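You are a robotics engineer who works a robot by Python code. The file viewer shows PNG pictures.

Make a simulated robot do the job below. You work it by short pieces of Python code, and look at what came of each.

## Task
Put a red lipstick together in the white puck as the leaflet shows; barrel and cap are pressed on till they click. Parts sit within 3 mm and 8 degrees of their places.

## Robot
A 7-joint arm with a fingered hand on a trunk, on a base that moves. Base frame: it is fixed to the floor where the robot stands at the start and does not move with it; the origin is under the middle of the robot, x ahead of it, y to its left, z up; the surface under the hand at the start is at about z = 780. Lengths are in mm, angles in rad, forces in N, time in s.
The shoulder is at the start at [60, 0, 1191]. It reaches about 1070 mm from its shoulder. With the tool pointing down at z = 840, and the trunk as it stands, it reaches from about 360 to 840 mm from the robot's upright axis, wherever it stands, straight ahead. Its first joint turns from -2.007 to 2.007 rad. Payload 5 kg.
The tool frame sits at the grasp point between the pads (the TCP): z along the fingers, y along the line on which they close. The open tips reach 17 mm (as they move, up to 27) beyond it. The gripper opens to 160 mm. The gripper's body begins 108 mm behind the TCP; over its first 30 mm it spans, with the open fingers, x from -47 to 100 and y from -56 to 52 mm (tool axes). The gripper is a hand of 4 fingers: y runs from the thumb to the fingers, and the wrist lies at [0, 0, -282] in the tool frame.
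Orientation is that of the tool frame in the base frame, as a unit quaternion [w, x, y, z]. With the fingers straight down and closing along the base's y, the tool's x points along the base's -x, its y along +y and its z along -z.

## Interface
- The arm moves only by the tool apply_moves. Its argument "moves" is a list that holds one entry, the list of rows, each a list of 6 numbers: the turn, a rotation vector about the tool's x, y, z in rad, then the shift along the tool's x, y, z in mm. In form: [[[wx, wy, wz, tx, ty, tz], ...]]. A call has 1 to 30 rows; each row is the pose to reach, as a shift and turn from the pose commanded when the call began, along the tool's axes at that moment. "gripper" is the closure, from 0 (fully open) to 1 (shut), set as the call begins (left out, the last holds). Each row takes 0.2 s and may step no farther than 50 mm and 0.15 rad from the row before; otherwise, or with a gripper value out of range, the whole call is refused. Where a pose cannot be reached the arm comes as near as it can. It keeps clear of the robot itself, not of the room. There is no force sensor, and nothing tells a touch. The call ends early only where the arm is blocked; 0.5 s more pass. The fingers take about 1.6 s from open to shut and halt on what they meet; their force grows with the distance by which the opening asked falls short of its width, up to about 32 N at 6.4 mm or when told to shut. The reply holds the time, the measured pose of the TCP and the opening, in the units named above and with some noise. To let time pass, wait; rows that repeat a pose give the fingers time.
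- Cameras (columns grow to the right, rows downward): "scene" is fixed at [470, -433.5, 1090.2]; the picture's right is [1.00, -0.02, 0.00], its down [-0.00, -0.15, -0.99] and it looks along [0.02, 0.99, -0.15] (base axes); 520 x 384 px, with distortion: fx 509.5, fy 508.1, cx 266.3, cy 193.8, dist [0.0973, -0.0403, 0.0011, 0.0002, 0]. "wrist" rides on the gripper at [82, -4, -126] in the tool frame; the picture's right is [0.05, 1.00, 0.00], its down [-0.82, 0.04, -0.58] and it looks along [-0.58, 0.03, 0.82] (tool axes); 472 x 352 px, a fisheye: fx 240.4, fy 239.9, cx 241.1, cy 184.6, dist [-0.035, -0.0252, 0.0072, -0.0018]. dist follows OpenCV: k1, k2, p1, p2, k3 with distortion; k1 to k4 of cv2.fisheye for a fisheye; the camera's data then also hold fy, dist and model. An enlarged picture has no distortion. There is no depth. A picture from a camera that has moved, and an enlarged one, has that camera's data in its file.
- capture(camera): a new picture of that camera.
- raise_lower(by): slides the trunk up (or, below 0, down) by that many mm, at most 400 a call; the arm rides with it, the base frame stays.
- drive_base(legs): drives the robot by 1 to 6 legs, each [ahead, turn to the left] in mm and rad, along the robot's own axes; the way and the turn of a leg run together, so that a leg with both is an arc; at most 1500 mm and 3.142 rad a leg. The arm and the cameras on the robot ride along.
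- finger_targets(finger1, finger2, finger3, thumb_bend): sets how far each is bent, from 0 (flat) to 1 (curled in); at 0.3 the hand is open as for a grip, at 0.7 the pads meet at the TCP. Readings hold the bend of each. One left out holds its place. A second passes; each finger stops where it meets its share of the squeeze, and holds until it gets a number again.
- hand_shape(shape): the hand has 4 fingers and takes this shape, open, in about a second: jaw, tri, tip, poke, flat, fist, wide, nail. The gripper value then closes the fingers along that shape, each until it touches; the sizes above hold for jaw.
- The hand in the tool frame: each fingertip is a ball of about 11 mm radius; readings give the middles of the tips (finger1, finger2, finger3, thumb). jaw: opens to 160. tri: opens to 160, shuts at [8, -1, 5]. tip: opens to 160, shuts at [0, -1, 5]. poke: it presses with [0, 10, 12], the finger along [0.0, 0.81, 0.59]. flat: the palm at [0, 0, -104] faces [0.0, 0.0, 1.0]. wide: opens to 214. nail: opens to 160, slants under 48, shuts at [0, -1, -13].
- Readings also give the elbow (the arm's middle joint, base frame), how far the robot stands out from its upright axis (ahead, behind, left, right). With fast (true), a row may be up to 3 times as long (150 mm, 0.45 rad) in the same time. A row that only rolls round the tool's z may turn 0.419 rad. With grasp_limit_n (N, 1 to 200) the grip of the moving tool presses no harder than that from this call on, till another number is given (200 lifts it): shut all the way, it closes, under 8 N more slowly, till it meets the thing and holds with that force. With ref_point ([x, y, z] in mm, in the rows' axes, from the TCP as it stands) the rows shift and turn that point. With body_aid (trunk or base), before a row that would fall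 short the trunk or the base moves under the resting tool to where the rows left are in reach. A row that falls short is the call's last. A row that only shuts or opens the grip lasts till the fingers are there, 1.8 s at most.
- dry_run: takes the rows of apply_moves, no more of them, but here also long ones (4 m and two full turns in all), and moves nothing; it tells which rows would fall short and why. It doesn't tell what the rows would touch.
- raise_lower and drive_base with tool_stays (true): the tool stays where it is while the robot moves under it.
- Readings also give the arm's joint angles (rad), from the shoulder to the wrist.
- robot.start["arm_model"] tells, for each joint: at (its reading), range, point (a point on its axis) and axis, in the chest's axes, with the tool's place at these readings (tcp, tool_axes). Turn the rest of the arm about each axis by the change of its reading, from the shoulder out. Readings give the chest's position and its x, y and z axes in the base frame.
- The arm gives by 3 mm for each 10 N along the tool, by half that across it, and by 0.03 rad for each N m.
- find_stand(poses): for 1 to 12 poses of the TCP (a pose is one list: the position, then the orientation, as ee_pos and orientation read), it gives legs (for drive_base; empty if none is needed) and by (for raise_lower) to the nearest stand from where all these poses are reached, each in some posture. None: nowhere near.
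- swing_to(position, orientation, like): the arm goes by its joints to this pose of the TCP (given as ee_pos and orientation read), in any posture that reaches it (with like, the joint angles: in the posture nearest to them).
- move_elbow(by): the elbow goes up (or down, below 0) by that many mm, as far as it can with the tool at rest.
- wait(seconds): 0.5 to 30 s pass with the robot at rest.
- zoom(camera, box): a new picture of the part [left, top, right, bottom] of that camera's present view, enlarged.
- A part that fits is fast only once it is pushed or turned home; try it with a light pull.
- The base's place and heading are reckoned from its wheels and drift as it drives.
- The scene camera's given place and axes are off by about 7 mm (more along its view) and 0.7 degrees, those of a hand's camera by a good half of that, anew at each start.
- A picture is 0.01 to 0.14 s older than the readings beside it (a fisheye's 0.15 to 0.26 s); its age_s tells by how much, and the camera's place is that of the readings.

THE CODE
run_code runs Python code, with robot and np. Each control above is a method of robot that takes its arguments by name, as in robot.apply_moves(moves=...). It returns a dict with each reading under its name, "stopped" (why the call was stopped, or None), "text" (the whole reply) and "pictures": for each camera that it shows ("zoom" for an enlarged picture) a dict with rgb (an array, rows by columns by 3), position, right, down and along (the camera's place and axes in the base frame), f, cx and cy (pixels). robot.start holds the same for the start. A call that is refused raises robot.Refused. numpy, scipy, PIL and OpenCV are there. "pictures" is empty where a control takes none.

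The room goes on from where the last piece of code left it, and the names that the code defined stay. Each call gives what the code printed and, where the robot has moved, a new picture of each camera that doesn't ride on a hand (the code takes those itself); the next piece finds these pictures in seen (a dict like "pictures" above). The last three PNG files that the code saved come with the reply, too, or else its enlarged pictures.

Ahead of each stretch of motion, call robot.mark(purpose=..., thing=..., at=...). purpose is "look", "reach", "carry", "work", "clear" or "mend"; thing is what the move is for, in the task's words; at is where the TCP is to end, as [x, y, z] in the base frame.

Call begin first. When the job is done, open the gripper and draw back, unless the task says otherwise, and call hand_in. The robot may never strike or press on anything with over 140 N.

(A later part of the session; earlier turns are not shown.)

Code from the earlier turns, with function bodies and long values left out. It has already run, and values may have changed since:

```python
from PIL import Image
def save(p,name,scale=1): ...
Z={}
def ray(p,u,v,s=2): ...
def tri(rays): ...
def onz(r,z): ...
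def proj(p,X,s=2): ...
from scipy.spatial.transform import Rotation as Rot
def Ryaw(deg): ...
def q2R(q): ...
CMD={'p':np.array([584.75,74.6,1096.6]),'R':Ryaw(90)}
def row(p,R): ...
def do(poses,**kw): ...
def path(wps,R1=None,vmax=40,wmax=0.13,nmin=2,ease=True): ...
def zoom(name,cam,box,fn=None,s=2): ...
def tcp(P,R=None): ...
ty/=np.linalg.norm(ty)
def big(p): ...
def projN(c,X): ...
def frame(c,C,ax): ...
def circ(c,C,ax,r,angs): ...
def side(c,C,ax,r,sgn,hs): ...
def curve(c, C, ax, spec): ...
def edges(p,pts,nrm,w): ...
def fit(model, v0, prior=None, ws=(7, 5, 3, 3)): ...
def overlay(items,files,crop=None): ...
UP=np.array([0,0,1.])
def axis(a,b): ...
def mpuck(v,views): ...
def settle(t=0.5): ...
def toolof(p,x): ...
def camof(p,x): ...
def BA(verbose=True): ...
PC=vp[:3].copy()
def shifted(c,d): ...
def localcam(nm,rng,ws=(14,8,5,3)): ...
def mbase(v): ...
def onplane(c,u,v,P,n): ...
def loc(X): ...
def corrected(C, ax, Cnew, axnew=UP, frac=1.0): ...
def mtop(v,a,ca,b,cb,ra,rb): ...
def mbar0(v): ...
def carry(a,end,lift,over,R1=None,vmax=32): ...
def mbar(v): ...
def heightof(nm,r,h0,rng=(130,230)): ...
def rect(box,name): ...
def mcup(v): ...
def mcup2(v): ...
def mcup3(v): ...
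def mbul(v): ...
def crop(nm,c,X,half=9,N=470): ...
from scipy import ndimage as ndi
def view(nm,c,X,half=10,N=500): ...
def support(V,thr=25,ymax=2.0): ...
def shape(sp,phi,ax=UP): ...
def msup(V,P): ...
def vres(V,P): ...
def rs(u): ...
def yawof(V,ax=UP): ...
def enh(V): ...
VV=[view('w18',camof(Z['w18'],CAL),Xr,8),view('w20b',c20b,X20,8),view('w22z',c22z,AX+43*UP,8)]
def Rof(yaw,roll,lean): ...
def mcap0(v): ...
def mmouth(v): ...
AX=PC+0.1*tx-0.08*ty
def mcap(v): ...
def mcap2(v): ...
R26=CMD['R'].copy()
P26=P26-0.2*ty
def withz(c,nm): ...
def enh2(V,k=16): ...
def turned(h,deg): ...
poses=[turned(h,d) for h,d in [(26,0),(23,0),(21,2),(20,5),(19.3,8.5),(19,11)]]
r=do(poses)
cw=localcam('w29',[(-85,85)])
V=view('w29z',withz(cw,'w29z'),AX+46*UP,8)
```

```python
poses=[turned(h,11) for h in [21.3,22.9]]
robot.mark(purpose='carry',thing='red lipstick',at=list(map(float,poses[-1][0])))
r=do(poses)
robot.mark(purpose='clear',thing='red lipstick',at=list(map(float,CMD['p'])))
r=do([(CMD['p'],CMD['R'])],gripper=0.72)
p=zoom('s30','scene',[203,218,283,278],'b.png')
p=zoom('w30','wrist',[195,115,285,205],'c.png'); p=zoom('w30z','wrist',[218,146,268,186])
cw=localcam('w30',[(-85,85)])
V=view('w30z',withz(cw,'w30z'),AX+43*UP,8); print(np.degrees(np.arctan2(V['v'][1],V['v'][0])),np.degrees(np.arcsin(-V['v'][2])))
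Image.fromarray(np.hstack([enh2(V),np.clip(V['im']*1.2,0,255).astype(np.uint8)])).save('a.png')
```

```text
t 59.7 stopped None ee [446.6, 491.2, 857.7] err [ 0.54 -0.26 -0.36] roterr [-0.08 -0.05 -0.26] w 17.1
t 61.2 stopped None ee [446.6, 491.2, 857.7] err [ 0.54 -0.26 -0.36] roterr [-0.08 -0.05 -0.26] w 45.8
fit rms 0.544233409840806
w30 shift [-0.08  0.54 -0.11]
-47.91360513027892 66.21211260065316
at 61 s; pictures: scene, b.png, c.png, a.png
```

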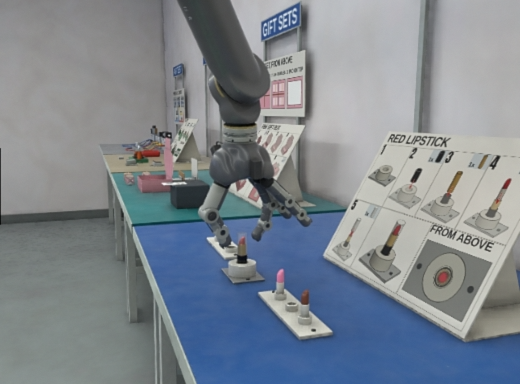

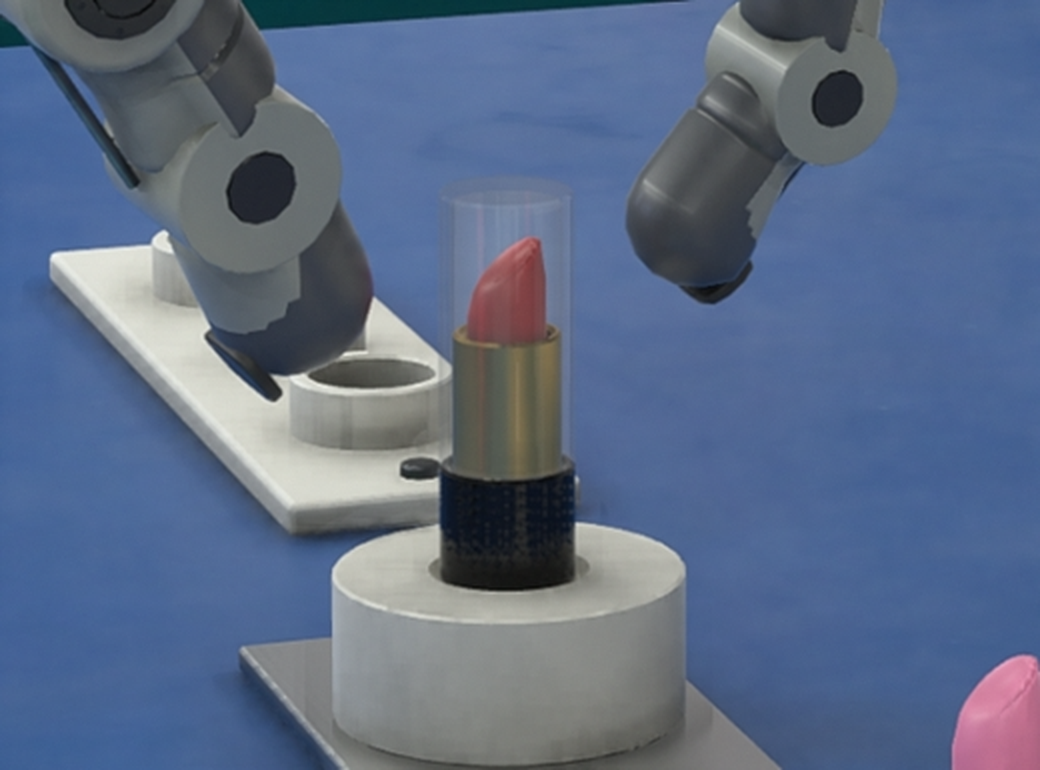

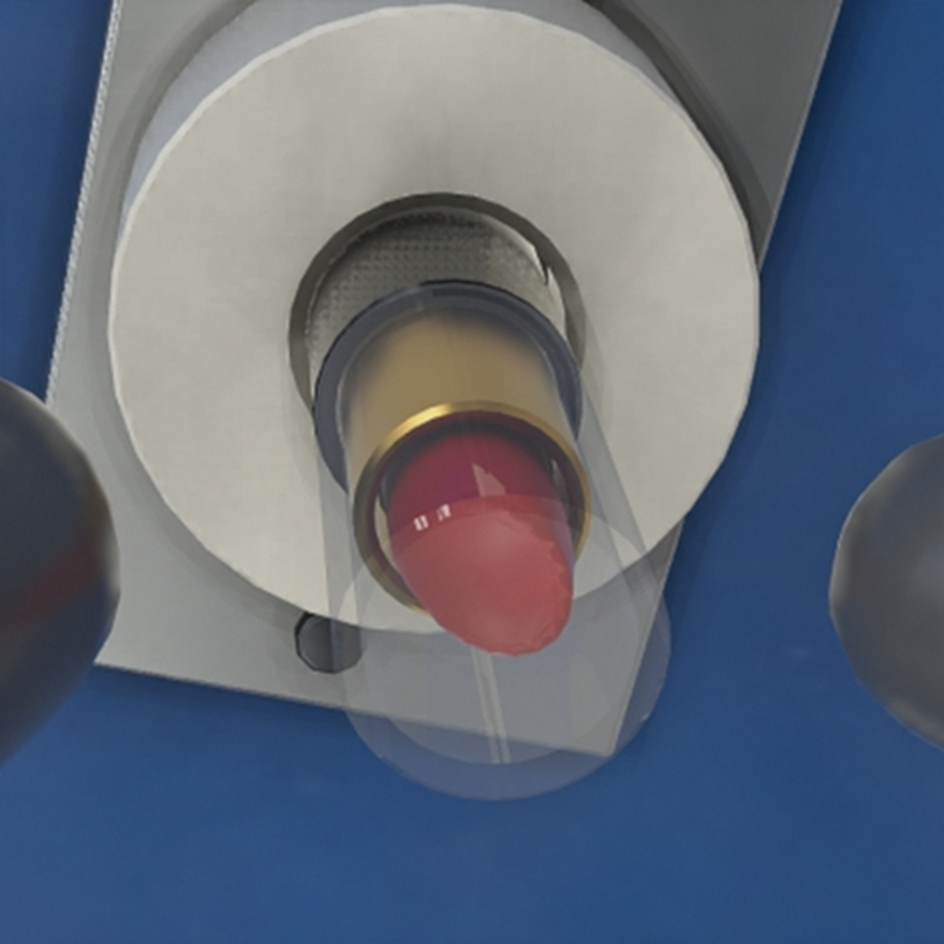

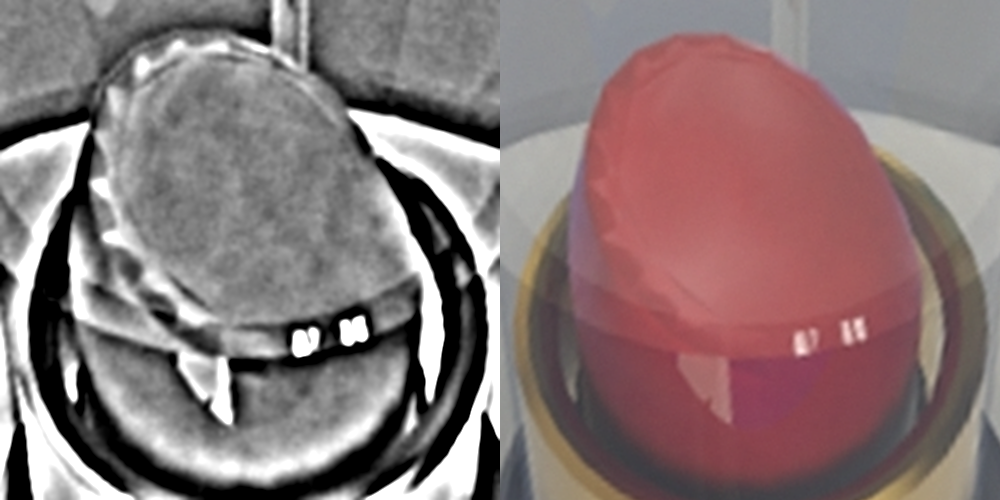

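```python
a=CMD['p'].copy(); end=a+150*UP-25*ty
robot.mark(purpose='clear',thing='red lipstick',at=list(map(float,end)))
r=do(path([a+50*UP-1*ty,end],vmax=40),gripper=0.0)
p=zoom('s31','scene',[203,222,283,282],'a.png')
print('cap top',heightof('s31',9.75,57,(140,220)))
cs=localcam('s31',[(-100,100)])
vf=fit(lambda v:[('s31',cs,PC+v[0]*np.array([1,0,0]),axis(0,v[1]),s) for s in [('s',9.85,1,2,14),('s',9.85,-1,2,14),('s',7.9,1,19,34),('s',7.9,-1,19,34)]],[0,0],ws=(4,3)); print('offset, tilt',vf)
p=zoom('s31w','scene',[190,210,350,350],'b.png')
```

```text
t 62.8 stopped None ee [423.0, 483.1, 1007.2] err [ 0.75 -0.76 -0.86] roterr [-0.04 -0.2  -0.28] w 158.6
fit rms 0.8010968569536431
cap top [53.07 -0.01]
fit rms 0.279018322697145
s31 shift [ 0.08 -0.06 -0.02]
fit rms 0.3413075083363576
offset, tilt [-0.19  0.27]
at 63 s; pictures: scene, a.png, b.png
```

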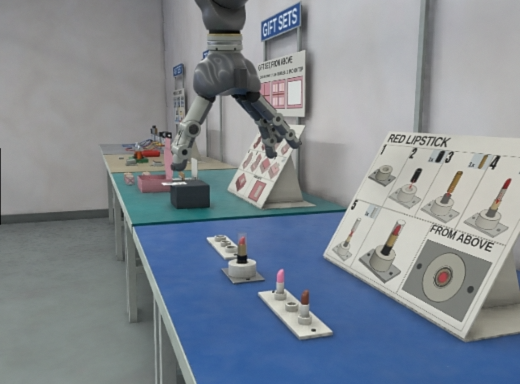

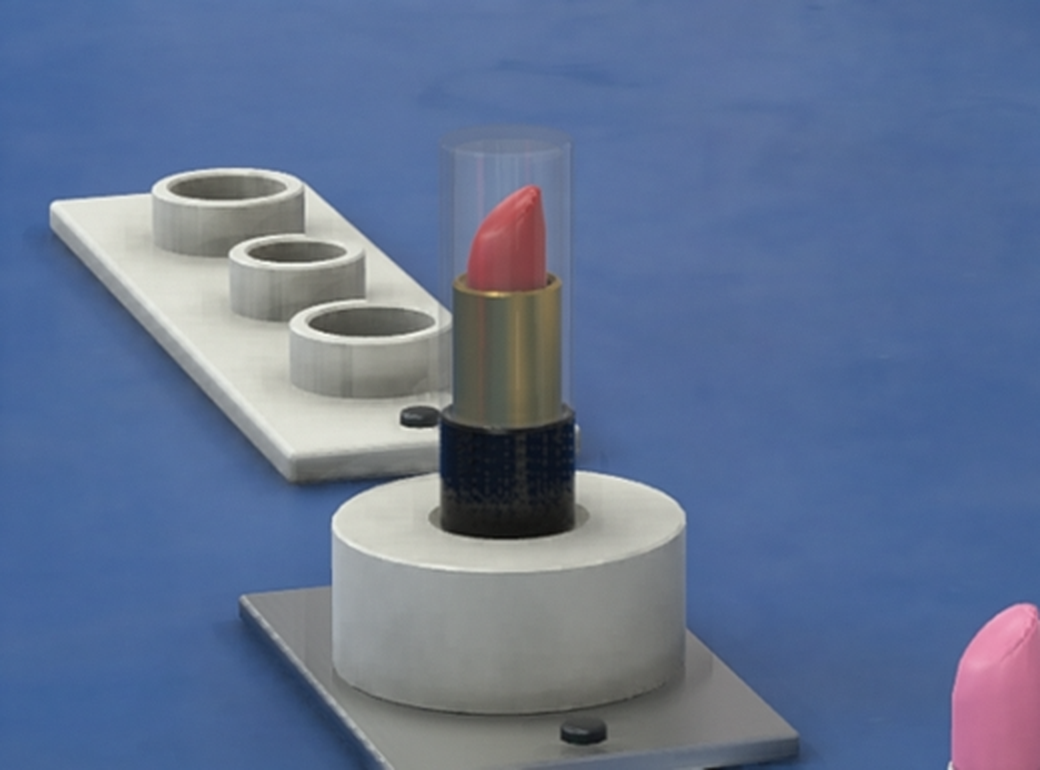

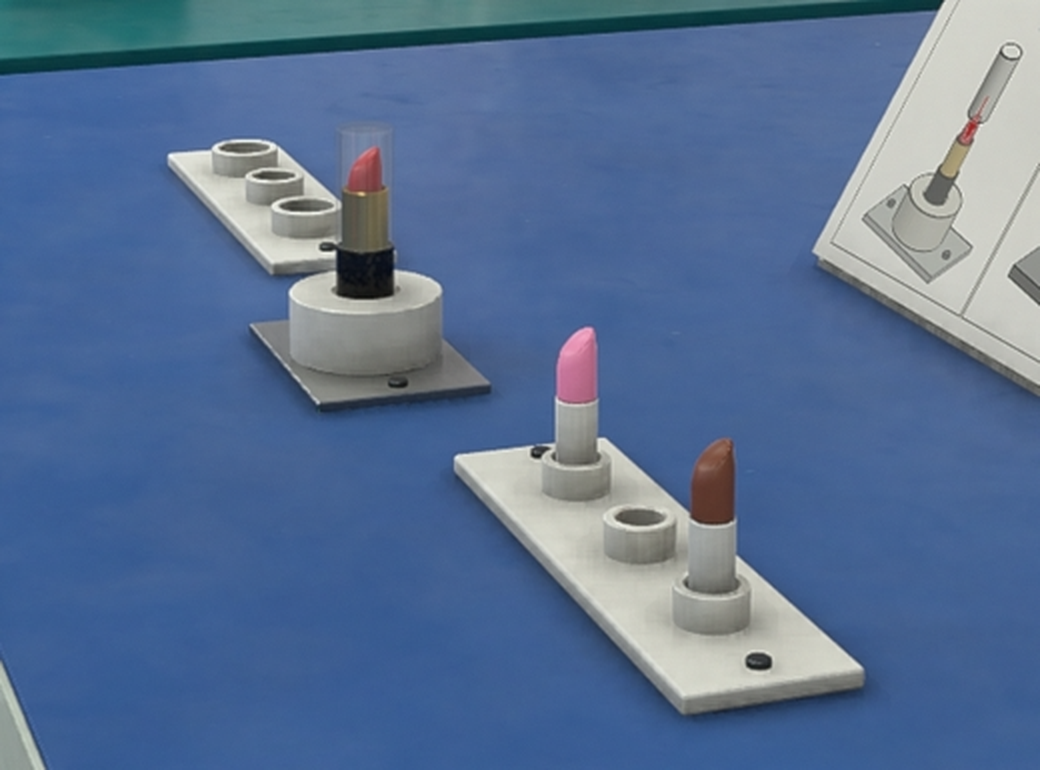

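```python
v=fit(lambda v:[('s31',cs,PC+UP*v[0]-0.1*np.array([1,0,0]),UP,s) for s in [('c',-0.1,9.75,140,220),('c',-0.2,9.8,-40,40)]],[57],ws=(5,3,3)); print('cap top',v)
print('by eye',loc(onplane(cs,507,140,PC,np.array([0,1,0]))),'tip',loc(onplane(cs,534,185,PC+4.5*ty,np.array([0,1,0]))))
```

```text
fit rms 0.33512578270585686
cap top [57.64]
by eye [-0.07  0.23 57.07] tip [ 0.06  4.31 49.99]
at 63 s; pictures: none, as the robot has not moved
```

Request:
hand_in()

```text
Handed in.
```

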